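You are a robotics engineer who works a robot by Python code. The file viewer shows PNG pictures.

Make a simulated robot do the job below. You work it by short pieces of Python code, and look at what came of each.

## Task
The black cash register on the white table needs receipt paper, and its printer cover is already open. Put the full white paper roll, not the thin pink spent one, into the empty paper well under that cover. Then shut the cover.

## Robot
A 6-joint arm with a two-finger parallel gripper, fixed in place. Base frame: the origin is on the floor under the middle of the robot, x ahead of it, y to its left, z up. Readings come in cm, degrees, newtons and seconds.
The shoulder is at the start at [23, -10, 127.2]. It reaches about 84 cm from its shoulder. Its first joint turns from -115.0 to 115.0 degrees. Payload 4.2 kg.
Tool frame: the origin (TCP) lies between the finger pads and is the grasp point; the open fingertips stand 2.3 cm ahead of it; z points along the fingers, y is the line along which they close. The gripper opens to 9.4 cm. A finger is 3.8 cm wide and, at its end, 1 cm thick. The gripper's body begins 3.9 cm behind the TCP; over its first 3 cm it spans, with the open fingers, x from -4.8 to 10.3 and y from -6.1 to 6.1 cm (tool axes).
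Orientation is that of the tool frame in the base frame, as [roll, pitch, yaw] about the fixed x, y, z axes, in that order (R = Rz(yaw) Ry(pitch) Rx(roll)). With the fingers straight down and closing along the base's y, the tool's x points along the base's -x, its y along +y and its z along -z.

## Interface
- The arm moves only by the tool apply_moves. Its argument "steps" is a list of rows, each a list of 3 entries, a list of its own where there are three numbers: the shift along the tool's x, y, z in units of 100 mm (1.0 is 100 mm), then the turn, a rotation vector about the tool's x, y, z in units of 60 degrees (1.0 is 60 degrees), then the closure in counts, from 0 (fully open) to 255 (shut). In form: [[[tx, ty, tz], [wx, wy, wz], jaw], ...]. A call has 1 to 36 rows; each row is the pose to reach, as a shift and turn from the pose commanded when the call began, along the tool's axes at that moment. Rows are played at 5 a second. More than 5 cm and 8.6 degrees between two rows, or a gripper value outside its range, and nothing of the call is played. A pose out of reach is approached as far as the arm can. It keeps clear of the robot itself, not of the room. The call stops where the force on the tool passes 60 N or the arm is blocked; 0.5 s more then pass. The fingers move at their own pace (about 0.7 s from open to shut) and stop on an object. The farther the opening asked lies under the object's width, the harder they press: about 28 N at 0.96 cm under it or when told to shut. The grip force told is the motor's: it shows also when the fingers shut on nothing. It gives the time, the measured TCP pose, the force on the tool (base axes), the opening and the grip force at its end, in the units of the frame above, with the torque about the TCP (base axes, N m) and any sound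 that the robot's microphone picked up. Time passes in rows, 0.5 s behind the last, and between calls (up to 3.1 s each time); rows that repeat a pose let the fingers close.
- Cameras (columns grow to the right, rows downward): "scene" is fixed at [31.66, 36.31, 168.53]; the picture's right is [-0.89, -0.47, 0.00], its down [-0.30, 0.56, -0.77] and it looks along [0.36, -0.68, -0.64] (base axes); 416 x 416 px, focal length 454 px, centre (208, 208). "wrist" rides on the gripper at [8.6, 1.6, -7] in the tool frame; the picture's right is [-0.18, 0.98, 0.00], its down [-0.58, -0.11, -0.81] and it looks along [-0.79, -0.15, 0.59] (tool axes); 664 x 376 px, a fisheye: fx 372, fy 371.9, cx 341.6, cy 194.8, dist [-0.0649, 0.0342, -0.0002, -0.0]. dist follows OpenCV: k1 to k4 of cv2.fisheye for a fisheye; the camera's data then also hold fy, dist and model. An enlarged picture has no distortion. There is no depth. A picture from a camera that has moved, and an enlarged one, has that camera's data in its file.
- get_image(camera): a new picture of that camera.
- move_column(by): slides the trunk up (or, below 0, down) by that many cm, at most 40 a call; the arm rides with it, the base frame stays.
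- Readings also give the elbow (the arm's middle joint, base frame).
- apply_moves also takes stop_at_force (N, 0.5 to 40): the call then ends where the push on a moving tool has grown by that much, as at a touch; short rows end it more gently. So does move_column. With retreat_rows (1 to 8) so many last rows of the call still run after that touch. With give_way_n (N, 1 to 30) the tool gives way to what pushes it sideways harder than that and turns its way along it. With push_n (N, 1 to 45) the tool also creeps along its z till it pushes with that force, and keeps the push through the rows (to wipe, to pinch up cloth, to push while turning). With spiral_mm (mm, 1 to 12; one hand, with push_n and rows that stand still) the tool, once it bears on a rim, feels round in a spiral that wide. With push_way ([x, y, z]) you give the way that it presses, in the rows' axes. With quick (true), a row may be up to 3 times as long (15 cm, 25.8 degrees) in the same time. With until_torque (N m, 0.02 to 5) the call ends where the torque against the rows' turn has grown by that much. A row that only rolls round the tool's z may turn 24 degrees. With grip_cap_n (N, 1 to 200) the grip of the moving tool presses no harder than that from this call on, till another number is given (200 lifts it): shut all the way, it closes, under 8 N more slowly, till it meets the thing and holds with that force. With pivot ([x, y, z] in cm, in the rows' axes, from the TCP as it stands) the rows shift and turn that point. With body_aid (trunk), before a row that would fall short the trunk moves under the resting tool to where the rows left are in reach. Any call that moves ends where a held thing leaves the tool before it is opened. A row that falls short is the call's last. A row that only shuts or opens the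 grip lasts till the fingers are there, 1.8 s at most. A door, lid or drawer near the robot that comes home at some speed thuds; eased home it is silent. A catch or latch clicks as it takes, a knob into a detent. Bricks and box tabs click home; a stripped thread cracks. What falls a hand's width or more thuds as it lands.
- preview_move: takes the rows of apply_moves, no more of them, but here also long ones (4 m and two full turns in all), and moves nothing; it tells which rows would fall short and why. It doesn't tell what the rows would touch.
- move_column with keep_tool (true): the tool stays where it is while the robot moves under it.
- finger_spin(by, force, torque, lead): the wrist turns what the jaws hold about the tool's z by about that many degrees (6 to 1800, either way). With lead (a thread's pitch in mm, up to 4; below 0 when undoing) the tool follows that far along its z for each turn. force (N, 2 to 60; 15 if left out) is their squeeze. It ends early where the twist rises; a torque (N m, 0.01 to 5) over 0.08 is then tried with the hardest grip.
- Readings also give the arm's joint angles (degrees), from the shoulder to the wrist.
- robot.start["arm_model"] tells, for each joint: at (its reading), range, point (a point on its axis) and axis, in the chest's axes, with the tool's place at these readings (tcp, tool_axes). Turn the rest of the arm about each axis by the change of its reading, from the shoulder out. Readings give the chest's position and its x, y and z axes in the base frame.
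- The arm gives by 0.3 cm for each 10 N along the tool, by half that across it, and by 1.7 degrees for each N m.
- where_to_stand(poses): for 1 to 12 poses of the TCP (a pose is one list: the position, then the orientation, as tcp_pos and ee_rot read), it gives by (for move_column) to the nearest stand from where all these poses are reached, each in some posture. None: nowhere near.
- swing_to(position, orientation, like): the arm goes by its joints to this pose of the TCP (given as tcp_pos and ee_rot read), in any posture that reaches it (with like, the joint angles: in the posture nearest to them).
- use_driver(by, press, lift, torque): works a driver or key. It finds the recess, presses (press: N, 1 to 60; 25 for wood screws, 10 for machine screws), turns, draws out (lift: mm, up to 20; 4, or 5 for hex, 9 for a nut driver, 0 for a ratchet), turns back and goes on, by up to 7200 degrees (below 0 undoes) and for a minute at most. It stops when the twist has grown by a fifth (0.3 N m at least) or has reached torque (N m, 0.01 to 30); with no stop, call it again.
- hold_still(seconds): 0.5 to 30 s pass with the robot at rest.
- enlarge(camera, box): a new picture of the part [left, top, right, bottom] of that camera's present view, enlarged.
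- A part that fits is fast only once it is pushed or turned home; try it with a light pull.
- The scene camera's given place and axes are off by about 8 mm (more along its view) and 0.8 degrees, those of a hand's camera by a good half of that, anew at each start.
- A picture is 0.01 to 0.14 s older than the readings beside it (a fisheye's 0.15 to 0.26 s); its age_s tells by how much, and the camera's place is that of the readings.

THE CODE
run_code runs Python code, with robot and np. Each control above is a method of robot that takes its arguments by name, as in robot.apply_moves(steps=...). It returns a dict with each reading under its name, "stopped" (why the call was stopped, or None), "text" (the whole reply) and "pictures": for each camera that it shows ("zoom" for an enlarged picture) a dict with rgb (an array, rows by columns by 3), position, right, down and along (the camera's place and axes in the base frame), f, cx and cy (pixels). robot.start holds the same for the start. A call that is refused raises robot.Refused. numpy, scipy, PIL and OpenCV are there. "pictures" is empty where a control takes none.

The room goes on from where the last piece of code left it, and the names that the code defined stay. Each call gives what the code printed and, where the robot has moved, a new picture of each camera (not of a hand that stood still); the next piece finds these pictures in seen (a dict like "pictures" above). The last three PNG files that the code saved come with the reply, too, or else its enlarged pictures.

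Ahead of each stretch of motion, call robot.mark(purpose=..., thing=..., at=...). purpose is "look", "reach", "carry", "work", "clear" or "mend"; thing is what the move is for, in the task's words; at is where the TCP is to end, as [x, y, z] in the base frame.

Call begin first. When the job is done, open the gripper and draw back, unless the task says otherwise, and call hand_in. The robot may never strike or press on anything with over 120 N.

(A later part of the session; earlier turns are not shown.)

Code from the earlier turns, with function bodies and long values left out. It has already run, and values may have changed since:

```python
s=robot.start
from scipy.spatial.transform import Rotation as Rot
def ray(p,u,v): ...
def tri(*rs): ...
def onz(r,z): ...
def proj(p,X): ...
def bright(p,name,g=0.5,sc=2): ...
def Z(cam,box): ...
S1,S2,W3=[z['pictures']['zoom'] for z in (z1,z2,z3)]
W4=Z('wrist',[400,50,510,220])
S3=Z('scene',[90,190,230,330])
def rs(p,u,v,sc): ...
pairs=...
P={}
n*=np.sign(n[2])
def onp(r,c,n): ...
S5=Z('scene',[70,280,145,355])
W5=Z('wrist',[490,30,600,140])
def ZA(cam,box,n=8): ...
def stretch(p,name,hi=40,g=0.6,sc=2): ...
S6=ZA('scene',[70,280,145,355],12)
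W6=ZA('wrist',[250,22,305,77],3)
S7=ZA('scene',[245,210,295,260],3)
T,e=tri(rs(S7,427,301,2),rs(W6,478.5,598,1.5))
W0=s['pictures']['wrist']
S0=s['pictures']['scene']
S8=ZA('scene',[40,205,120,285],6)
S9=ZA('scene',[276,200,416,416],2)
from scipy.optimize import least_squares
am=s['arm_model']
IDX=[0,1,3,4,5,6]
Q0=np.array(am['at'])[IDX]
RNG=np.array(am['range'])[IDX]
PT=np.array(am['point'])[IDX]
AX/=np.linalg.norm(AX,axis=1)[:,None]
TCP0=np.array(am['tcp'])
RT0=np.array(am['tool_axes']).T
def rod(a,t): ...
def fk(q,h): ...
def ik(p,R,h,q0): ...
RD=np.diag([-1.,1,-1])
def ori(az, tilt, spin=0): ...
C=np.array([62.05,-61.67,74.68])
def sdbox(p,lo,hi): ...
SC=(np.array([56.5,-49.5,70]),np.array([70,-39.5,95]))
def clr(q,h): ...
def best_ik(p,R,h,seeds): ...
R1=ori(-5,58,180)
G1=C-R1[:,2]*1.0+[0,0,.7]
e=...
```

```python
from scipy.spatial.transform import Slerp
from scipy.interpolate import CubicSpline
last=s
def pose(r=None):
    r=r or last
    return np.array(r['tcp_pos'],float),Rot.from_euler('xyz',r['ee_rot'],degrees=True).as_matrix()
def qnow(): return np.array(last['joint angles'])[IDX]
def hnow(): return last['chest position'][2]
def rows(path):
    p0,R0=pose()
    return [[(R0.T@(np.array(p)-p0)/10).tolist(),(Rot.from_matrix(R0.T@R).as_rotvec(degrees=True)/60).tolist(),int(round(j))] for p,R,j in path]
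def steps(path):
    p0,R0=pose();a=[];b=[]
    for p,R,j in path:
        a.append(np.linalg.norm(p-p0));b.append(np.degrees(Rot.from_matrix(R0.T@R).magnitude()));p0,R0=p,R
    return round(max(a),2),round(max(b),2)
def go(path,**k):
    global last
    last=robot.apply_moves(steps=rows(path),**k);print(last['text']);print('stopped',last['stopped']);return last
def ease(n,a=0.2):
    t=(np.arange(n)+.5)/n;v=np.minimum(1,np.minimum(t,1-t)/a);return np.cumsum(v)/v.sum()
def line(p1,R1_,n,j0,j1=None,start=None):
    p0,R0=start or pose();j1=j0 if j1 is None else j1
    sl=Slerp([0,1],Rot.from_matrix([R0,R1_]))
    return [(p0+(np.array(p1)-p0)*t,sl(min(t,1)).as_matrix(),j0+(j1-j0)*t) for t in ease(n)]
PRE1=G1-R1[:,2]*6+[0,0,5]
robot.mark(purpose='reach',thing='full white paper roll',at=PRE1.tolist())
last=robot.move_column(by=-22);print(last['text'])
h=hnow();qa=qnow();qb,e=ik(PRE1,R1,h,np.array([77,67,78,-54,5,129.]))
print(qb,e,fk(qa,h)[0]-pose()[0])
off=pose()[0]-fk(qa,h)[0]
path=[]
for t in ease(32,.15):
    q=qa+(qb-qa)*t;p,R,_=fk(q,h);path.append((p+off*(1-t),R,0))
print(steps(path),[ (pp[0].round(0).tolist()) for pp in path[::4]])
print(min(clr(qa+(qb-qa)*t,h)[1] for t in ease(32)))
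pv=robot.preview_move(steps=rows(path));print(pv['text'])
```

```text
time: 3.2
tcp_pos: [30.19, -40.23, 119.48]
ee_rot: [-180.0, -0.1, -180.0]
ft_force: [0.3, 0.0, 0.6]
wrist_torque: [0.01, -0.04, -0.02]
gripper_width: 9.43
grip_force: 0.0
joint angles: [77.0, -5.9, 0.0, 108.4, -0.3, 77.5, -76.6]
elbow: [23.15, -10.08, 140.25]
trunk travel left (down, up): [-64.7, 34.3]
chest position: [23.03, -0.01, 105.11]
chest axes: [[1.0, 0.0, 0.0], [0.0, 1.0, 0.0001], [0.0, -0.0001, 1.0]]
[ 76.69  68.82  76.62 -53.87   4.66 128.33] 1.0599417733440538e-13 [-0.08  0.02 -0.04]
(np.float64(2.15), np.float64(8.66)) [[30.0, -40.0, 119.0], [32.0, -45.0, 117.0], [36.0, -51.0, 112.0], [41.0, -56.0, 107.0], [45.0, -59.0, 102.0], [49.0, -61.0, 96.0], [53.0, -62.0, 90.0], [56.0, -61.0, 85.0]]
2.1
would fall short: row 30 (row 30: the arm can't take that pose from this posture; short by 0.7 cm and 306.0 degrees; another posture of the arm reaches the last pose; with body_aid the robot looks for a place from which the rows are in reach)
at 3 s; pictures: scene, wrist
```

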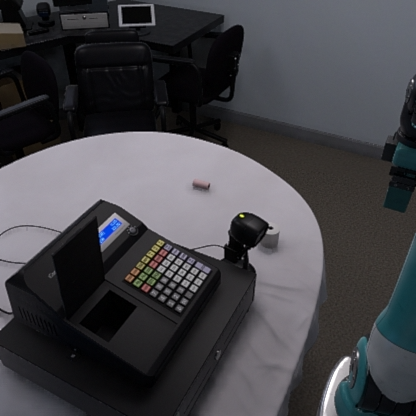

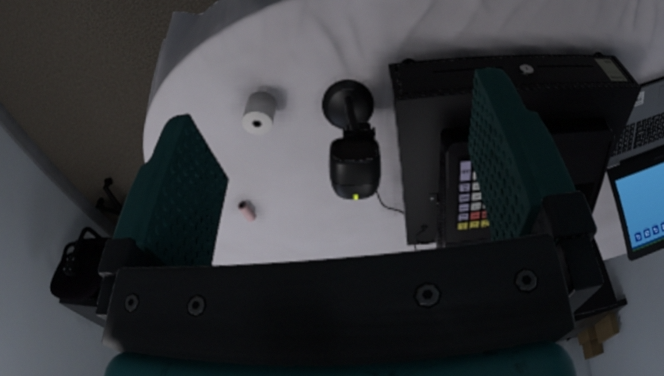

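```python
def rows(path):
    p0,R0=pose();out=[];pv=np.zeros(3)
    for p,R,j in path:
        v=Rot.from_matrix(R0.T@R).as_rotvec(degrees=True);nv=np.linalg.norm(v)
        if nv>1e-6:
            w=v-360*v/nv
            if np.linalg.norm(w-pv)<np.linalg.norm(v-pv):v=w
        pv=v;out.append([(R0.T@(np.array(p)-p0)/10).tolist(),(v/60).tolist(),int(round(j))])
    return out
path=[];qs=[]
for t in ease(35,.15):
    q=qa+(qb-qa)*t;q[0]+=5*np.sin(np.pi*t**1.5);qs.append(q);p,R,_=fk(q,h);path.append((p+off*(1-t),R,0))
print(steps(path),[ (pp[0].round(0).tolist()) for pp in path[::4]])
print(min(clr(q,h)[1] for q in qs))
pv=robot.preview_move(steps=rows(path));print(pv['text'])
W10=ZA('wrist',[230,80,295,145],2);bright(W10,'a.png',g=1,sc=1.5)
S10=ZA('scene',[316,100,416,230],2);bright(S10,'b.png',g=.6)
```

```text
(np.float64(1.94), np.float64(7.6)) [[30.0, -40.0, 119.0], [32.0, -44.0, 117.0], [35.0, -50.0, 113.0], [37.0, -55.0, 109.0], [40.0, -59.0, 104.0], [43.0, -62.0, 98.0], [47.0, -63.0, 93.0], [52.0, -63.0, 88.0], [56.0, -61.0, 85.0]]
4.2
every row is in reach
at 3 s; pictures: scene, wrist, a.png, b.png
```

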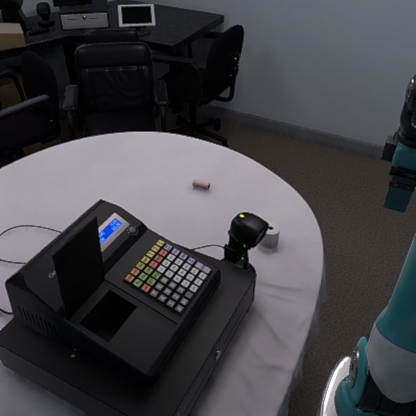

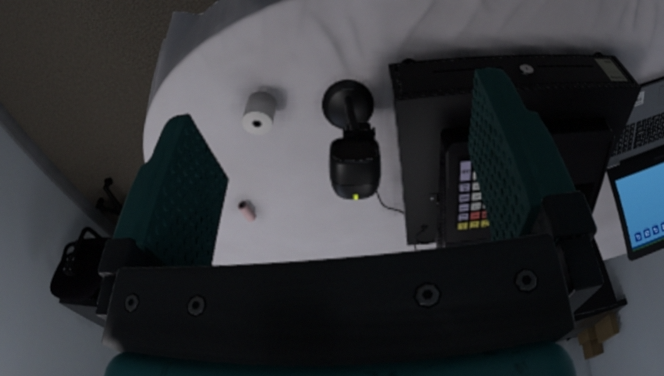

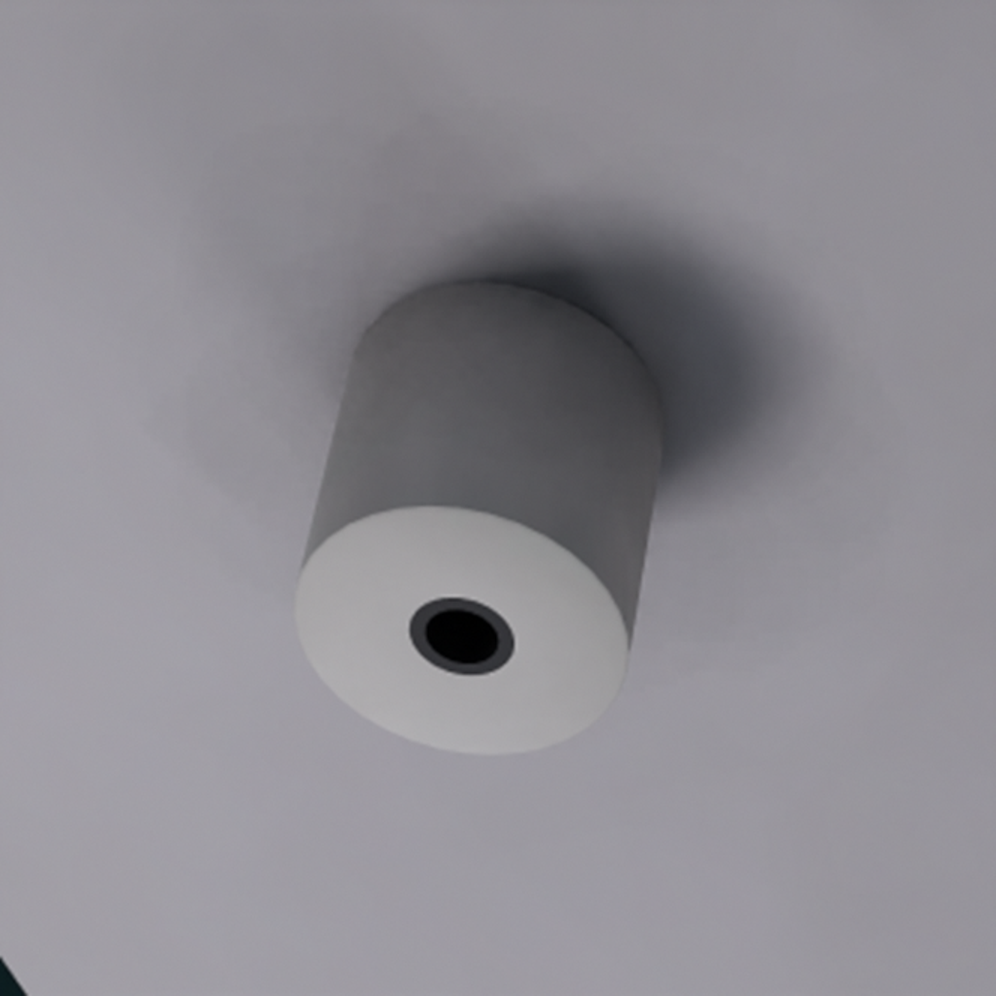

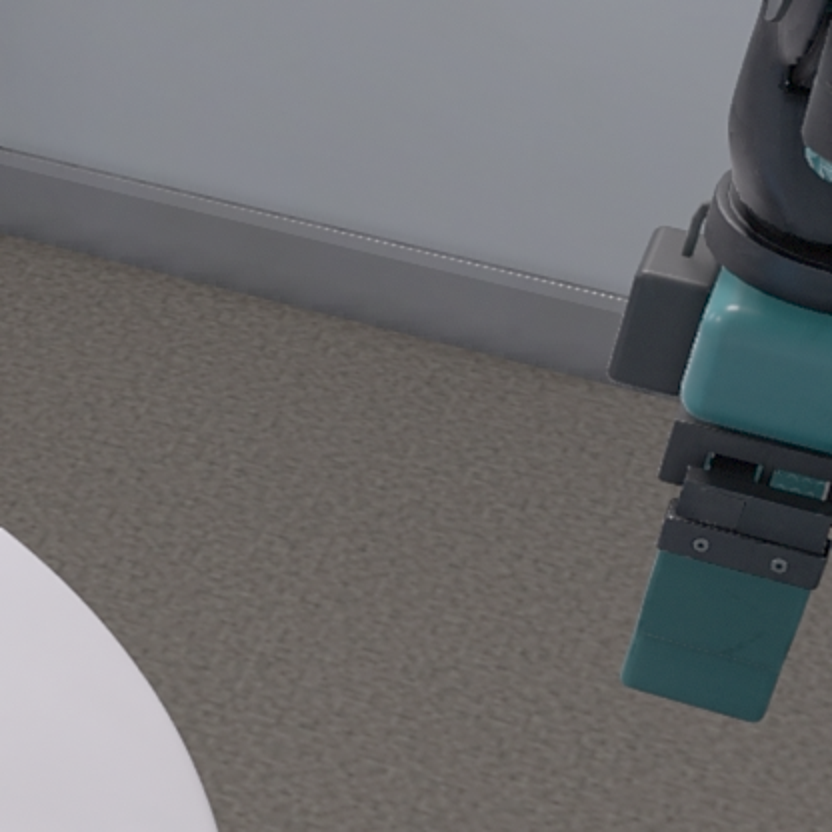

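```python
print(tri(rs(S7,427,301,2),rs(W6,478.5,598,1.5),rs(W10,462,636,1.5)))
print(tri(rs(W6,478.5,598,1.5),rs(W10,462,636,1.5)))
robot.mark(purpose='reach',thing='full white paper roll',at=PRE1.tolist())
go(path)
S11=ZA('scene',[215,130,375,290],2);bright(S11,'b.png',g=.6)
```

```text
(array([ 62.09, -61.65,  77.88]), [0.39, 0.03, 0.42])
(array([ 60.9 , -61.02,  79.86]), [0.03, 0.03])
time: 10.6
tcp_pos: [56.12, -61.21, 84.04]
ee_rot: [-180.0, -58.0, -4.9]
ft_force: [0.3, 0.6, -0.6]
wrist_torque: [0.01, 0.01, 0.01]
gripper_width: 9.43
grip_force: 0.1
joint angles: [76.7, 68.9, 0.0, 76.6, -53.8, 4.5, 128.3]
elbow: [31.02, -42.93, 114.47]
joints allow a turn about the tool's z of: [40.0, -300.0]
trunk travel left (down, up): [-64.7, 34.3]
chest position: [23.03, -0.02, 105.11]
chest axes: [[1.0, 0.0, 0.0], [0.0, 1.0, 0.0002], [0.0, -0.0002, 1.0]]
stopped None
at 11 s; pictures: scene, wrist, b.png
```

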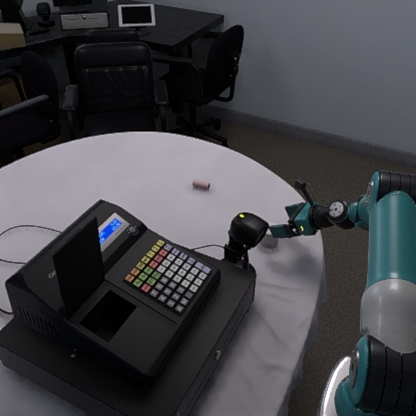

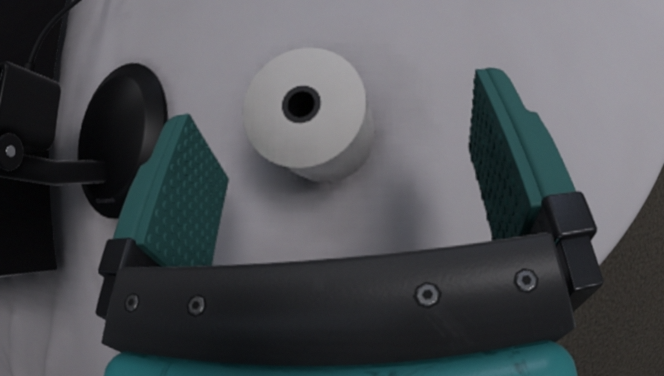

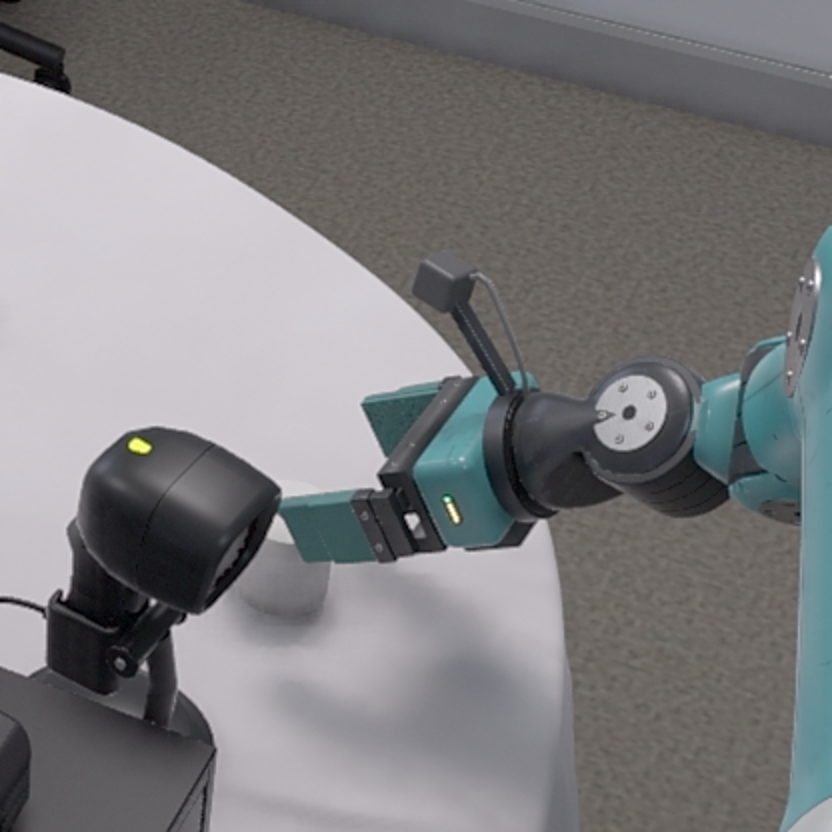

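```python
W11=ZA('wrist',[230,35,390,195],3);bright(W11,'a.png',g=1,sc=1.5)
Wf1=robot.get_image(camera='wrist')['pictures']['wrist']
bright(Wf1,'b.png',g=.6,sc=2)
print(tri(rs(S7,427,301,2),ray(Wf1,301,104)))
print(tri(rs(W6,478.5,598,1.5),rs(W10,462,636,1.5),ray(Wf1,301,104)))
print(tri(rs(W10,462,636,1.5),ray(Wf1,301,104)))
p,R=pose();pose1=(p,R)
tips=np.array([[1.9,-4.7,2.3],[-1.9,-4.7,2.3],[1.9,4.7,2.3],[-1.9,4.7,2.3],[1.9,-5.7,2.3],[-1.9,-5.7,2.3]])
print(proj(Wf1,tips@R.T+p)*2);print(proj(S11,tips@R.T+p)*2)
```

```text
(array([ 60.88, -59.42,  79.35]), [0.41, 0.41])
(array([ 59.41, -60.11,  82.02]), [0.27, 0.26, 0.11])
(array([ 59.37, -60.04,  81.84]), [0.14, 0.14])
[[391.15 215.48]
 [472.15 350.62]
 [953.25 128.61]
 [940.61 292.43]
 [345.4  227.31]
 [430.52 356.85]]
[[310.19 481.31]
 [338.08 538.96]
 [384.02 388.53]
 [409.97 444.4 ]
 [301.92 491.71]
 [330.03 549.55]]
at 11 s; pictures: a.png, b.png
```

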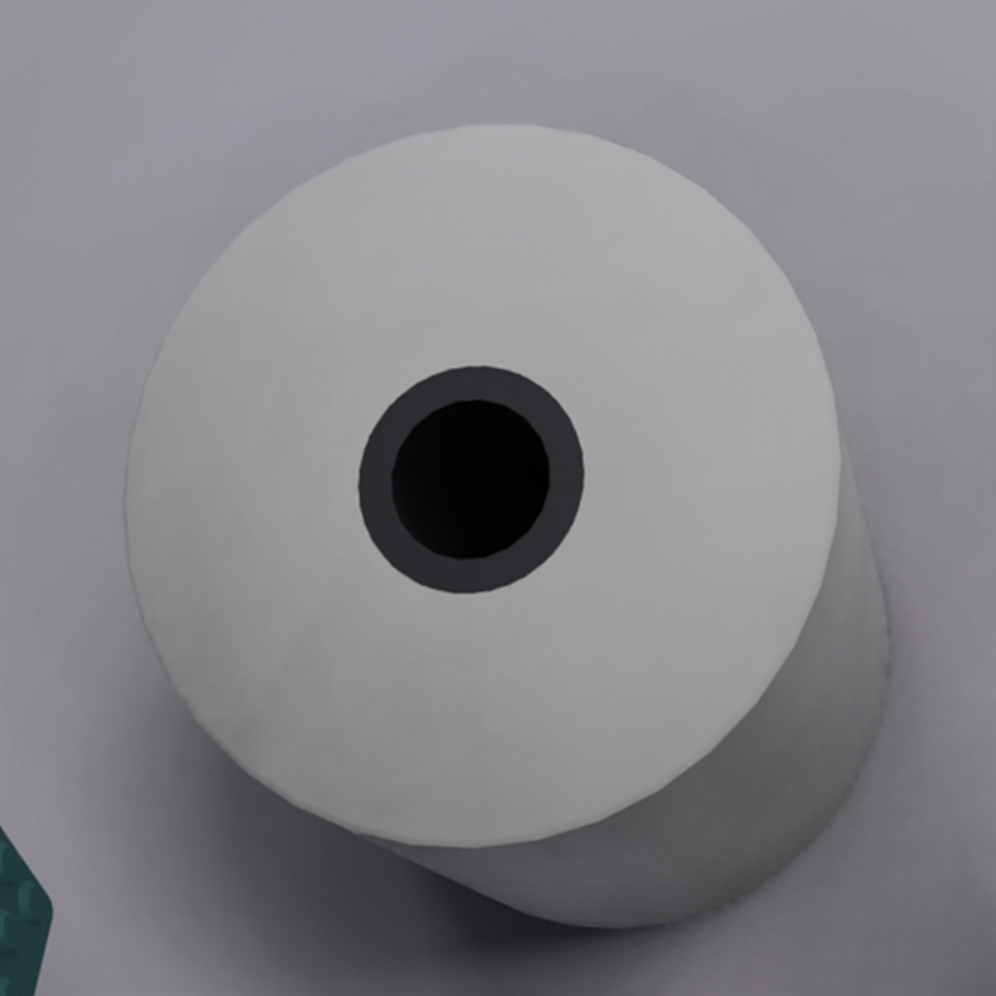

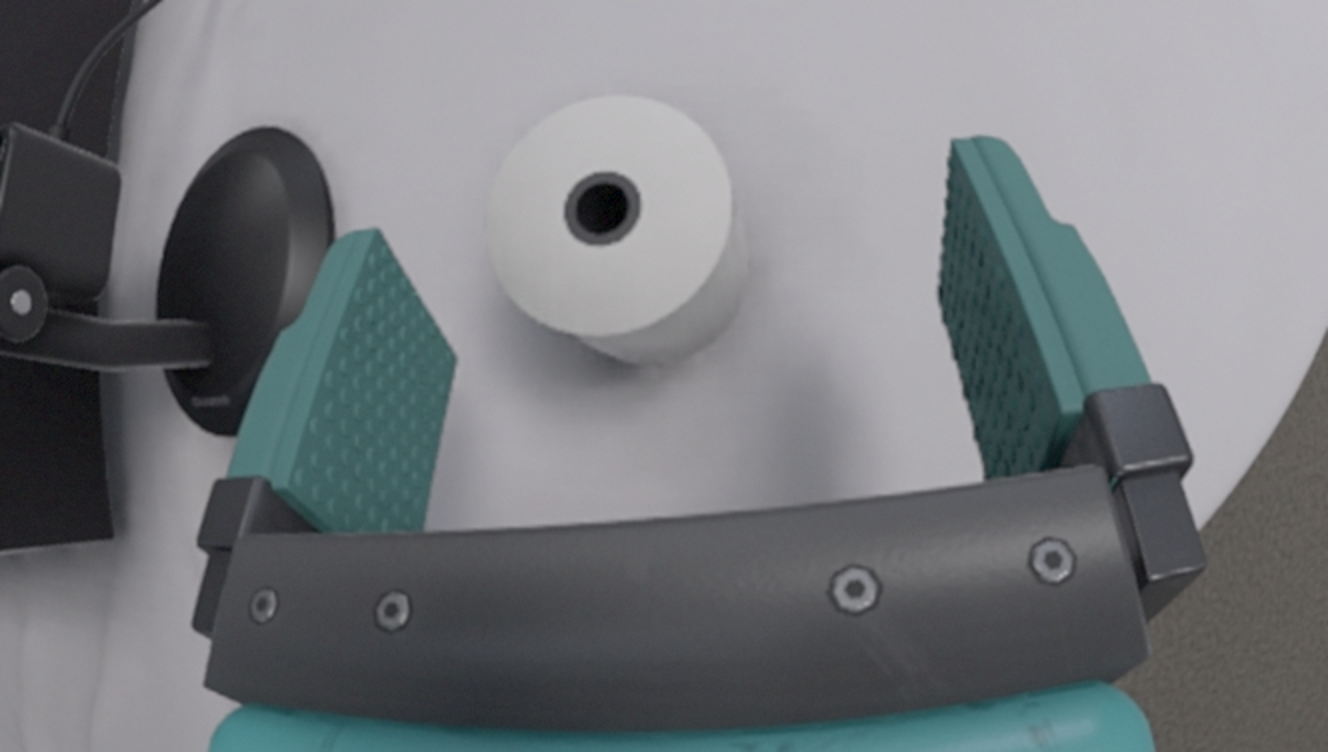

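```python
S12=ZA('scene',[260,180,330,250],4);bright(S12,'a.png',g=.6)
W12=ZA('wrist',[140,95,260,215],2);bright(W12,'b.png',g=.6,sc=1.5)
W13=ZA('wrist',[435,50,555,170],2);bright(W13,'c.png',g=.6,sc=1.5)
print(proj(S12,tips@R.T+p)*2)
```

```text
[[174.19 505.86]
 [237.94 637.62]
 [342.93 293.78]
 [402.26 421.48]
 [155.28 529.62]
 [219.53 661.83]]
at 11 s; pictures: a.png, b.png, c.png
```

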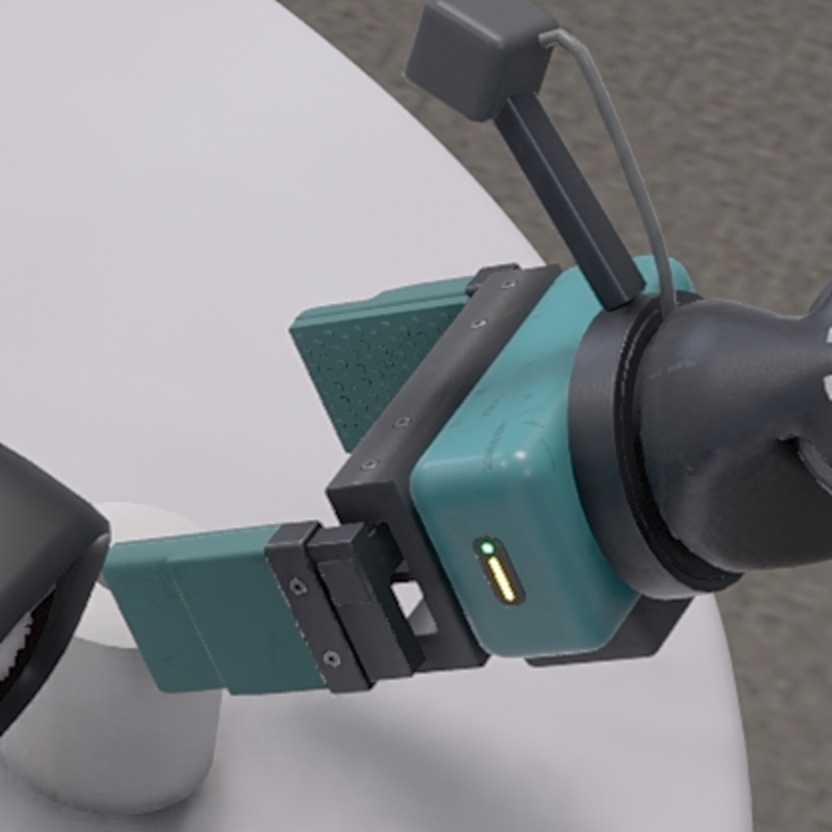

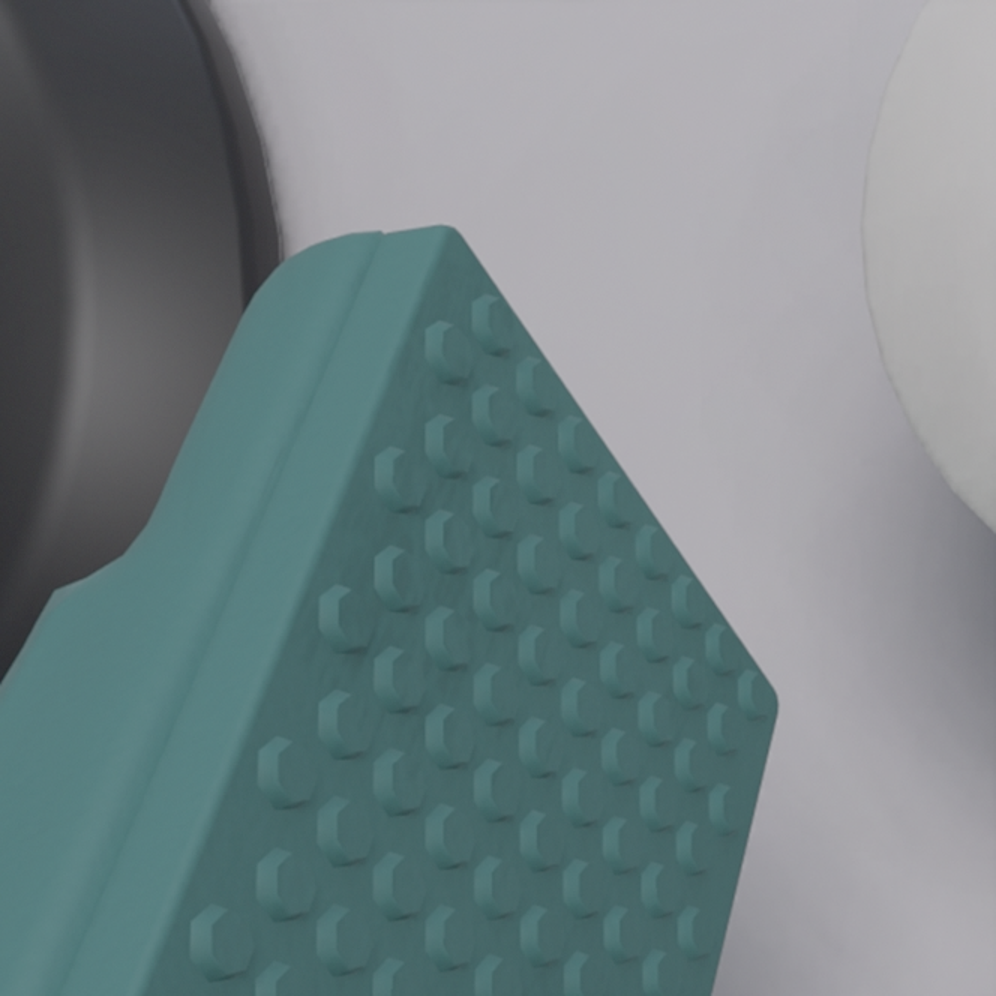

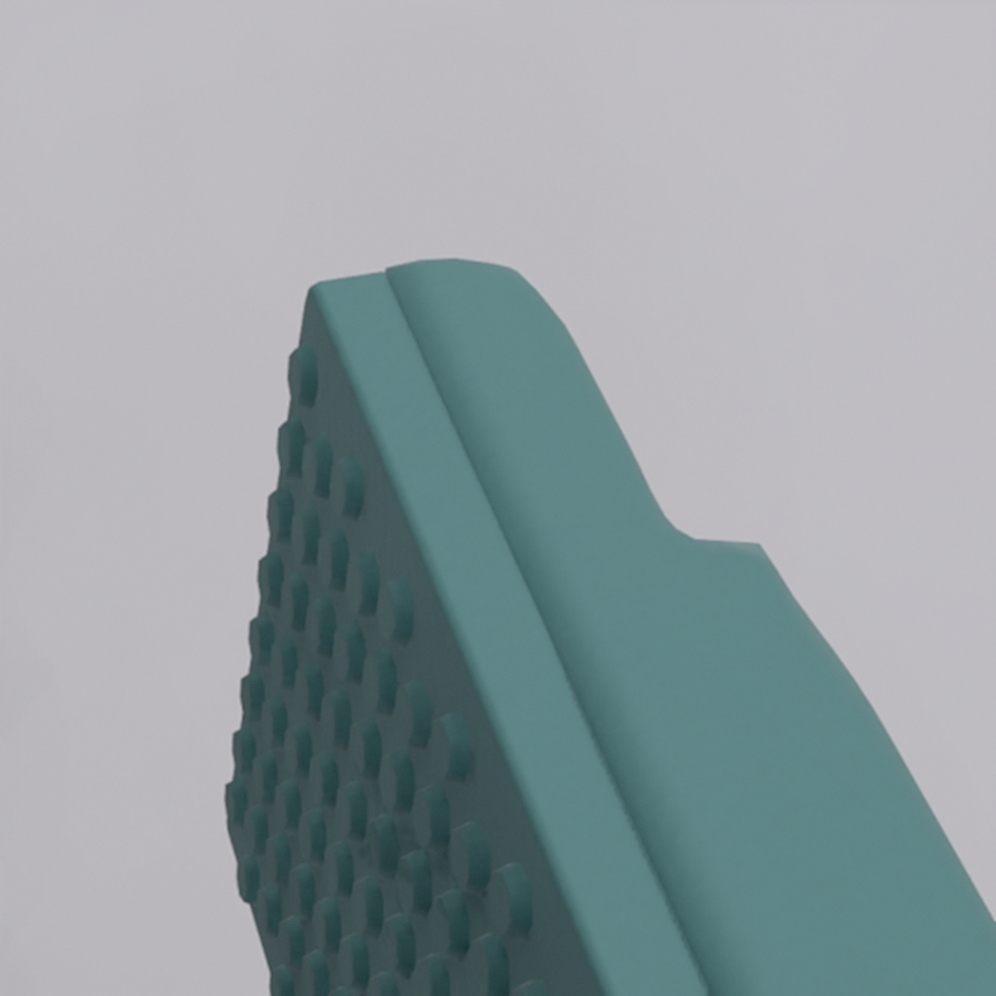

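```python
def isS(p): return abs(p['position'][2]-168.53)<.1
def cam(p,x):
    d=x[:6] if isS(p) else x[6:12]
    M=np.stack([p['right'],p['down'],p['along']],1)
    q=dict(p);q['position']=p['position']+M@d[3:];M2=M@Rot.from_rotvec(d[:3],degrees=True).as_matrix()
    q['right'],q['down'],q['along']=M2.T;return q
def res(p,x,X,uv,sc):
    q=cam(p,x);o,d=ray(q,uv[0]/sc,uv[1]/sc);v=X-o
    a=np.cross(d,q['down']);a/=np.linalg.norm(a);b=np.cross(d,a)
    return np.array([v@a,v@b]),np.linalg.norm(v)
poseC=(np.array([30.19,-40.23,119.48]),Rot.from_euler('xyz',[-180,-.1,-180],degrees=True).as_matrix())
tw=lambda ps,v:ps[0]+ps[1]@np.array(v,float)
known=[(W12,(453,222),1.5,tw(pose1,[1.88,-4.76,2.3]),.06),(W12,(781,698),1.5,tw(pose1,[-1.88,-4.76,2.3]),.06),(W13,(311,282),1.5,tw(pose1,[1.88,4.76,2.3]),.06),(W13,(228,828),1.5,tw(pose1,[-1.88,4.76,2.3]),.06),
(S12,(290,331),2,tw(pose1,[1.88,4.76,2.3]),.1),(S12,(347,453),2,tw(pose1,[-1.88,4.76,2.3]),.1),(S12,(163,694),2,tw(pose1,[-1.88,-5.65,2.3]),.12),
(S10,(620,684),2,tw(poseC,[-1.88,5.65,2.3]),.15),(S10,(763,724),2,tw(poseC,[1.88,5.65,2.3]),.15)]
feat={k:[(S3,a,2),(W4,b,1.5)] for k,(a,b) in pairs.items()}
feat['top']=[(S7,(427,301),2),(W6,(478.5,598),1.5),(W10,(462,636),1.5),(W11,(471,479.5),1.5)]
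feat['led']=[(S2,(114,107),1),(W3,(518,529),1)]
feat['wFL']=[(S5,(428,695),2),(W5,(463,674),1.5)]
feat['wBL']=[(S5,(99,483),2),(W5,(416,850),1.5)]
rim=[(W11,uv,1.5) for uv in[(124,500),(500,124),(841,470),(460,848)]]+[(W10,uv,1.5) for uv in[(295,605),(430,505),(629,655),(490,755)]]+[(W6,uv,1.5) for uv in[(342,575),(460,469),(615,615),(497,718)]]+[(S7,uv,2) for uv in[(580,318),(445,408),(420,204)]]
def BA(verbose=True):
    names=list(feat)
    X0=[tri(*[ray(p,uv[0]/sc,uv[1]/sc) for p,uv,sc in feat[k]])[0] for k in names]
    def f(x):
        r=[x[:3]/.6,x[3:6]/[.6,.6,1.],x[6:9]/.4,x[9:12]/.35]
        for p,uv,sc,X,sg in known:r.append(res(p,x,X,uv,sc)[0]/sg)
        for i,k in enumerate(names):
            for p,uv,sc in feat[k]:
                e,d=res(p,x,x[14+3*i:17+3*i],uv,sc);r.append(e/(.04+.0004*d))
        i=names.index('top');Tt=x[14+3*i:17+3*i]-[0,0,x[13]]
        for p,uv,sc in rim:
            r.append([(np.linalg.norm(onz(ray(cam(p,x),uv[0]/sc,uv[1]/sc),Tt[2])-Tt)-x[12])/(.06 if isS(p) else .025)])
        return np.concatenate(r)
    r=least_squares(f,np.r_[np.zeros(12),2.7,0,np.ravel(X0)],loss='soft_l1')
    sd=np.sqrt(np.diag(np.linalg.inv(r.jac.T@r.jac)))
    print('cost',r.cost,'cams',r.x[:14],'sd',sd[:14])
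    return r.x,{k:(r.x[14+3*i:17+3*i],sd[14+3*i:17+3*i]) for i,k in enumerate(names)},r
XC,PP,rr=BA()
for k in('top','led','wFL','wBL','recessFR','nosale','cash'):print(k,*PP[k])
print(rr.fun[:30]);print(rr.fun[-40:])
```

```text
cost 23.65460711866325 cams [ 0.59  0.26 -0.52  0.63  0.82 -0.68  0.45  0.61 -0.36  0.05 -0.05  0.14
  2.71  0.05] sd [0.13 0.21 0.23 0.56 0.3  0.55 0.09 0.1  0.13 0.05 0.05 0.08 0.02 0.08]
top [ 60.07 -59.92  80.47] [0.05 0.04 0.12]
led [ 62.93 -43.89  95.91] [0.16 0.09 0.2 ]
wFL [71.61 -0.63 91.93] [0.29 0.24 0.34]
wBL [78.61 -0.58 93.59] [0.33 0.25 0.33]
recessFR [ 62.76 -11.93  90.16] [0.22 0.16 0.31]
nosale [ 76.33 -27.11  94.53] [0.26 0.13 0.27]
cash [ 64.93 -27.21  91.79] [0.2  0.1  0.26]
[ 0.98  0.44 -0.87  1.06  1.36 -0.68  1.14  1.51 -0.89  0.14 -0.15  0.39
  0.61  1.28  0.56  0.5  -0.01  0.51  0.5   0.32  0.28  1.72  0.12  0.63
  0.3   1.52  0.24  0.03  1.05 -0.04]
[ 0.24 -0.16 -0.2   0.06 -0.22  0.18 -0.24 -0.11  0.85 -0.15 -1.07 -0.16
  0.09 -0.06 -0.09  0.01 -0.08  0.28  0.44 -0.12  0.49  0.22  0.4  -0.1
  0.43  0.73  0.82  0.35  1.01 -0.54  3.18 -0.62 -3.15 -0.72 -3.6  -0.77
  3.32 -0.17 -0.14  0.15]
at 11 s; pictures: none, as the robot has not moved
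```

```python
def cr(p,u,v,sc=1): return ray(cam(p,XC),u/sc,v/sc)
T=PP['top'][0]-[0,0,XC[13]];RAD=XC[12]
for hh in (5.4,5.6,5.8):
    print(hh,[round(np.linalg.norm((onz(cr(p_,*uv,sc),T[2]-hh)-T)[:2]),2) for p_,uv,sc in[(S7,(420,643),2),(W6,(495,317),1.5),(W10,(480,279),1.5),(W11,(620,928),1.5),(W11,(888,640),1.5),(W11,(800,853),1.5)]])
Kk=np.array([PP[k][0] for k in list(pairs)[:17]]);n=np.linalg.svd(Kk-Kk.mean(0))[2][2];n*=np.sign(n[2]);print(n,np.degrees(np.arccos(n[2])))
c0=(PP['wFL'][0]+PP['wBL'][0])/2
for k,uv in {'wBR':(439,105),'wFR':(747,295),'wFL':(428,695),'wBL':(99,483)}.items(): print(k,onp(cr(S6,*uv,2),c0,n))
print('floor',onp(cr(S6,345,522,2),PP['wBL'][0],np.array([1,0,0])))
print('scanner',tri(cr(S2,255,150),cr(W3,441,378)),onz(cr(W3,437,440),94),onz(cr(Wf1,333,230,2),75.2))
print('edge',[onz(cr(S0,*uv),74.8) for uv in[(324,260),(318,300),(310,205)]],onz(cr(Wf1,1210,515,2),74.8),onz(cr(Wf1,1327,330,2),74.8))
```

```text
5.4 [np.float64(2.95), np.float64(2.76), np.float64(3.01), np.float64(2.75), np.float64(2.76), np.float64(2.78)]
5.6 [np.float64(2.74), np.float64(2.65), np.float64(2.85), np.float64(2.73), np.float64(2.75), np.float64(2.74)]
5.8 [np.float64(2.54), np.float64(2.55), np.float64(2.7), np.float64(2.7), np.float64(2.74), np.float64(2.71)]
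[-0.24  0.01  0.97] 13.820069948090229
wBR [ 78.57 -10.45  93.7 ]
wFR [ 71.65 -10.53  92.  ]
wFL [71.58 -0.63 91.89]
wBL [78.56 -0.55 93.6 ]
floor [78.61 -5.94 85.98]
scanner (array([ 56.29, -46.16,  94.02]), [0.19, 0.19]) [ 59.05 -46.86  94.  ] [ 64.03 -49.61  75.2 ]
edge [array([ 43.27, -60.59,  74.8 ]), array([ 40.4, -45.5,  74.8]), array([ 54.78, -83.24,  74.8 ])] [ 49.73 -75.32  74.8 ] [ 54.37 -81.94  74.8 ]
at 11 s; pictures: none, as the robot has not moved
```

```python
TZ=T[2]-5.7;C=T-[0,0,2.85]
SC=(np.array([55,-48.3,70]),np.array([68.5,-38.5,96.5]))
G1=C-R1[:,2]*1.1+[0,0,.6]
p0,_=pose();d=G1-p0;lat=R1[:,1]*(d@R1[:,1])
path=[(p0+(d-lat)*t+lat*(1-(1-t)**2.5),R1,0) for t in ease(8,.3)]
path+=[(G1,R1,255)]
robot.mark(purpose='reach',thing='full white paper roll',at=G1.tolist())
print(G1,robot.preview_move(steps=rows(path))['text'])
go(path,grip_cap_n=20)
S13=ZA('scene',[235,190,315,270],2);bright(S13,'b.png',g=.6)
```

```text
[ 59.15 -59.84  78.75] every row is in reach
time: 14.2
tcp_pos: [59.06, -59.93, 78.85]
ee_rot: [180.0, -57.9, -5.0]
ft_force: [-0.3, -1.1, 0.3]
wrist_torque: [0.04, -0.02, 0.04]
gripper_width: 5.35
grip_force: 18.5
joint angles: [72.9, 75.6, 0.0, 73.0, -51.7, 0.2, 127.8]
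elbow: [33.0, -43.21, 110.16]
joints allow a turn about the tool's z of: [40.0, -300.0]
trunk travel left (down, up): [-64.7, 34.3]
chest position: [23.03, -0.02, 105.11]
chest axes: [[1.0, 0.0, 0.0], [0.0, 1.0, 0.0001], [0.0, -0.0001, 1.0]]
stopped None
at 14 s; pictures: scene, wrist, b.png
```

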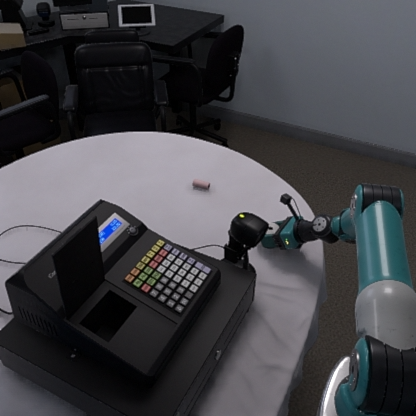

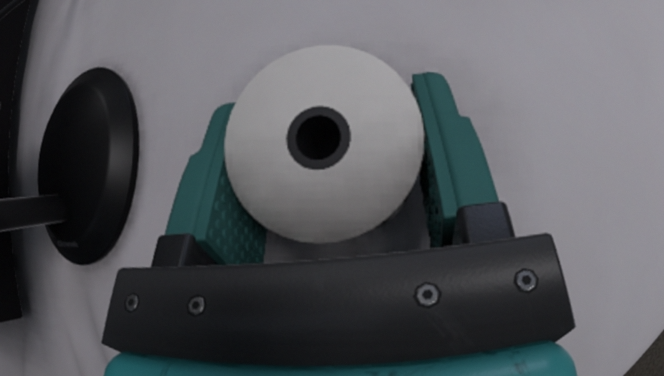

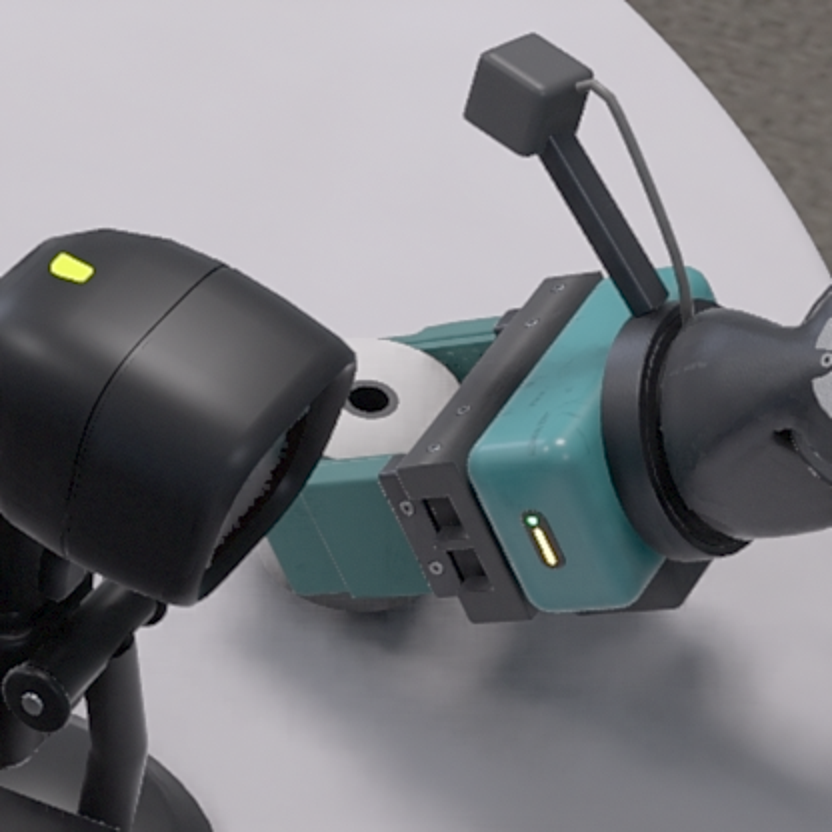

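```python
pg,Rg=pose();Wg=seen['wrist']
Tg=onz(cr(Wg,318.5,137.5),T[2]+.05);print('top seen',Tg)
cT=Rg.T@(np.array([Tg[0],Tg[1],C[2]])-pg);aT=Rg.T@[0,0,1];print(cT,aT);cT[1]=0
HB=np.array([[x,y,z] for x in(-3,3) for y in(-6.1,6.1) for z in(-3.9,-10)]+[[-5,y,z] for y in(-3,3) for z in(-6,-11)]+[[x,y,z] for x in(7.5,12.5) for y in(-.5,4) for z in(-5.3,-10.5)])
def clr2(p,R): return round(float(sdbox(HB@R.T+p,*SC).min()),1),round(float((HB@R.T+p)[:,2].min()-TZ),1)
def rollgap(p,R):
    c=p+R@cT;a=R@aT;return c[2]-2.85*abs(a[2])-RAD*np.sqrt(1-a[2]**2)-TZ
AZ=-40
R2=ori(AZ,90-57.9,0);C2=np.array([54,-62,TZ+RAD]);G2=C2-R2@cT
print('axis',R2@aT,G2)
h=hnow();qa=qnow();qb,e=ik(G2+[0,0,1],R2,h,np.array([65,66,86,-13,-3,-22.]));print(qb,e)
path=[(pg+[0,0,.5],Rg,255),(pg+[-.1,0,1.4],Rg,255)]
N=27;tt=ease(N,.2);Ra=fk(qa,h)[1];q=qa
for i,t in enumerate(tt):
    u=(i+1)/N
    R=Rot.from_rotvec(Rot.from_matrix(Rg@Ra.T).as_rotvec()*(1-t)).as_matrix()@fk(qa+(qb-qa)*t,h)[1]
    w=1-(1-t)**2.2
    p=pg+(G2-pg)*w+np.array([-.1*(1-u),0,0]);p[2]=pg[2]+(G2[2]-pg[2])*u+1.8*(1-u)+.9*u+2.6*np.sin(np.pi*u)**.8 if u<1 else G2[2]+.9
    path.append((p,R,255))
for p,R,_ in path[::2]:
    q,e=ik(p,R,h,q);print(p,q.round(0),round(e,2),clr(q,h)[0],clr2(p,R),round(rollgap(p,R),1))
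print(steps(path),robot.preview_move(steps=rows(path))['text'])
```

```text
top seen [ 60.1  -59.76  80.46]
[-0.55 -0.26  1.55] [ 0.85  0.   -0.53]
axis [-0.77  0.64  0.  ] [ 53.01 -61.17  78.44]
[ 65.23  60.1   90.19 -13.09   0.13 -21.74] 3.1973946233399945e-12
code16:17: RuntimeWarning: invalid value encountered in scalar power
  w=1-(1-t)**2.2
code16:7: RuntimeWarning: invalid value encountered in sqrt
  c=p+R@cT;a=R@aT;return c[2]-2.85*abs(a[2])-RAD*np.sqrt(1-a[2]**2)-TZ
[ 59.06 -59.93  79.35] [ 73.  75.  73. -52.   1. 128.] 0.0 11.9 (5.1, 3.6) nan
[ 58.91 -59.94  81.07] [ 73.  72.  75. -52.   1. 128.] 0.0 12.0 (5.2, 5.3) 2.2
[ 58.47 -60.03  81.61] [ 73.  71.  77. -51.   2. 123.] 0.0 12.1 (5.2, 5.8) 2.5
[ 57.65 -60.2   82.02] [ 74.  69.  79. -48.   2. 112.] 0.0 12.4 (4.9, 5.7) 2.5
[ 56.65 -60.41  82.33] [ 74.  67.  81. -45.   2.  97.] 0.0 12.7 (4.7, 5.4) 2.5
[ 55.78 -60.59  82.53] [ 73.  65.  84. -42.   3.  83.] 0.0 12.9 (2.2, 5.4) 2.6
[ 55.03 -60.75  82.63] [ 73.  63.  85. -38.   3.  69.] 0.0 13.0 (1.2, 5.7) 2.8
[ 54.42 -60.87  82.62] [ 72.  61.  87. -35.   3.  55.] 0.0 13.0 (0.0, 6.2) 3.0
[ 53.92 -60.98  82.49] [ 72.  60.  88. -31.   2.  41.] 0.0 12.9 (0.0, 6.5) 3.2
[ 53.53 -61.06  82.26] [ 71.  59.  89. -27.   2.  27.] 0.0 12.7 (0.4, 6.3) 3.3
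[ 53.26 -61.12  81.91] [ 69.  59.  90. -24.   2.  14.] 0.0 12.4 (2.8, 6.3) 3.2
[ 53.09 -61.15  81.46] [ 68.  58.  90. -20.   2.   0.] 0.0 12.0 (4.9, 4.8) 3.0
[ 53.02 -61.17  80.91] [ 66.  59.  91. -16.   1. -12.] 0.0 11.6 (5.0, 3.9) 2.5
[ 53.01 -61.17  80.24] [ 66.  59.  91. -14.   1. -19.] 0.0 11.3 (5.1, 3.3) 1.8
Traceback (most recent call last):
  File "code16", line 21, in <module>
    q,e=ik(p,R,h,q);print(p,q.round(0),round(e,2),clr(q,h)[0],clr2(p,R),round(rollgap(p,R),1))
        ~~^^^^^^^^^
  File "code6", line 16, in ik
    r=least_squares(f,np.clip(q0,RNG[:,0]+.1,RNG[:,1]-.1),bounds=(RNG[:,0],RNG[:,1]),max_nfev=60,xtol=1e-5,ftol=1e-5)
ValueError: Residuals are not finite in the initial point.
at 14 s; pictures: none, as the robot has not moved
```

```python
def ease(n,a=0.2):
    t=(np.arange(n)+.5)/n;v=np.minimum(1,np.minimum(t,1-t)/a);return np.clip(np.cumsum(v)/v.sum(),0,1)
def rollgap(p,R):
    c=p+R@cT;a=R@aT;return c[2]-2.85*abs(a[2])-RAD*np.sqrt(max(0,1-a[2]**2))-TZ
print([np.linalg.norm(onz(cr(Wg,*uv),T[2])-Tg).round(2) for uv in[(224,145),(424.5,143),(328,45),(322,243)]])
print('cam in tool',Rg.T@(Wg['position']-pg), pose1[1].T@(W11['position']-pose1[0]))
cT=np.array([-.55,0,1.5])
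C2=np.array([54,-64,TZ+RAD]);G2=C2-R2@cT
qb,e=ik(G2+[0,0,1],R2,h,np.array([65,66,86,-13,-3,-22.]));print(qb,e)
path=[(pg+[0,0,.5],Rg,255),(pg+[-.1,-.1,1.4],Rg,255)]
N=26;tt=ease(N,.2);q=qa
for i,t in enumerate(tt):
    u=(i+1)/N
    R=Rot.from_rotvec(Rot.from_matrix(Rg@Ra.T).as_rotvec()*(1-t)).as_matrix()@fk(qa+(qb-qa)*t,h)[1]
    w=1-(1-t)**2.2
    p=pg+(G2-pg)*w+np.array([-.1,-.1,0])*(1-u)+np.array([-.8,-1.6,0])*np.sin(np.pi*t);p[2]=pg[2]+(G2[2]-pg[2])*u+1.8*(1-u)+.9*u+2.4*abs(np.sin(np.pi*u))**.8
    path.append((p,R,255))
for p,R,_ in path[1::2]:
    q,e=ik(p,R,h,q);print(p,q.round(0),round(e,2),clr(q,h)[0],clr2(p,R),round(rollgap(p,R),1))
print(steps(path),robot.preview_move(steps=rows(path))['text'])
```

```text
[np.float64(2.77), np.float64(2.76), np.float64(2.76), np.float64(2.74)]
cam in tool [ 8.62  1.45 -7.08] [ 8.55  1.66 -7.09]
[ 66.21  62.08  85.05 -13.59   3.41 -21.82] 4.667718506086019e-13
[ 58.96 -60.03  80.25] [ 73.  74.  74. -52.   1. 128.] 0.0 12.1 (5.2, 4.5) 1.4
[ 58.68 -60.25  81.31] [ 73.  72.  75. -51.   2. 126.] 0.0 12.3 (5.6, 5.5) 2.4
[ 57.85 -60.89  81.74] [ 74.  71.  75. -50.   3. 118.] 0.0 13.0 (5.8, 5.8) 2.4
[ 56.63 -61.85  82.07] [ 74.  69.  76. -47.   5. 104.] 0.0 14.1 (6.4, 5.4) 2.4
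[ 55.49 -62.74  82.29] [ 75.  68.  77. -44.   6.  89.] 0.0 15.0 (5.2, 5.2) 2.4
[ 54.54 -63.45  82.4 ] [ 75.  66.  77. -41.   7.  75.] 0.0 15.6 (3.9, 5.4) 2.5
[ 53.79 -63.96  82.41] [ 74.  65.  78. -37.   8.  60.] 0.0 16.0 (3.3, 5.8) 2.8
[ 53.25 -64.25  82.31] [ 74.  64.  79. -33.   8.  45.] 0.0 16.0 (3.1, 6.3) 3.0
[ 52.9  -64.33  82.09] [ 73.  63.  81. -29.   8.  30.] 0.0 15.8 (2.5, 6.1) 3.1
[ 52.73 -64.22  81.77] [ 71.  62.  82. -25.   7.  16.] 0.0 15.3 (3.6, 6.2) 3.1
[ 52.73 -63.94  81.34] [ 70.  61.  83. -21.   6.   2.] 0.0 14.6 (5.8, 4.7) 2.9
[ 52.85 -63.56  80.8 ] [ 68.  61.  85. -17.   5. -11.] 0.0 13.6 (7.0, 3.8) 2.4
[ 52.98 -63.29  80.16] [ 67.  61.  85. -14.   4. -19.] 0.0 12.9 (6.7, 3.2) 1.8
[ 53.03 -63.19  79.3 ] [ 66.  62.  85. -14.   3. -22.] 0.0 12.7 (6.6, 2.4) 0.9
(np.float64(0.91), np.float64(7.6)) every row is in reach
at 14 s; pictures: scene, wrist
```

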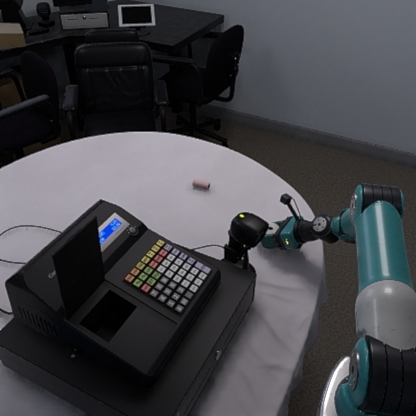

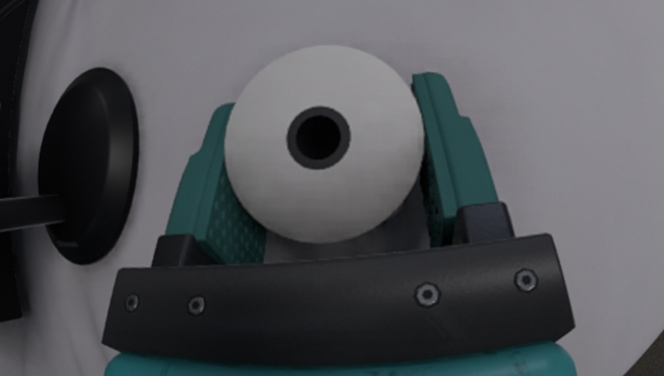

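```python
robot.mark(purpose='carry',thing='full white paper roll',at=G2.tolist())
go(path)
if last['stopped'] is None and last['gripper_width']>5:
    p0,_=pose();tgt=G2-[0,0,.3]
    go([(p0+(tgt-p0)*t,R2,255) for t in (.25,.45,.58,.68,.76,.84,.92,1)],stop_at_force=3)
S14=ZA('scene',[250,195,330,275],2);bright(S14,'b.png',g=.6)
```

```text
time: 20.2
tcp_pos: [52.93, -63.07, 79.25]
ee_rot: [179.7, 32.6, 139.8]
ft_force: [-0.8, 0.1, -0.8]
wrist_torque: [-0.02, 0.02, -0.03]
gripper_width: 5.35
grip_force: 18.4
joint angles: [66.2, 62.3, 0.0, 85.5, -14.0, 2.4, -21.8]
elbow: [36.18, -39.56, 118.27]
joints allow a turn about the tool's z of: [190.0, -150.0]
trunk travel left (down, up): [-64.7, 34.3]
chest position: [23.04, -0.02, 105.1]
chest axes: [[1.0, 0.0, -0.0001], [0.0, 1.0, 0.0002], [0.0001, -0.0002, 1.0]]
stopped None
time: 21.7
tcp_pos: [53.25, -63.25, 78.56]
ee_rot: [179.8, 31.9, 140.0]
ft_force: [0.2, 0.1, 0.4]
wrist_torque: [-0.03, -0.02, 0.05]
gripper_width: 5.35
grip_force: 18.7
joint angles: [66.0, 63.1, 0.0, 84.6, -13.5, 2.9, -21.8]
elbow: [36.44, -40.17, 117.64]
joints allow a turn about the tool's z of: [190.0, -150.0]
trunk travel left (down, up): [-64.7, 34.3]
chest position: [23.03, -0.01, 105.1]
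chest axes: [[1.0, 0.0, 0.0], [0.0, 1.0, 0.0001], [0.0, -0.0001, 1.0]]
stopped in row 5: the force on the tool changed by as much as was asked; the commanded pose now lies on the row's line, as far along as the tool got
stopped stopped in row 5: the force on the tool changed by as much as was asked; the commanded pose now lies on the row's line, as far along as the tool got
at 22 s; pictures: scene, wrist, b.png
```

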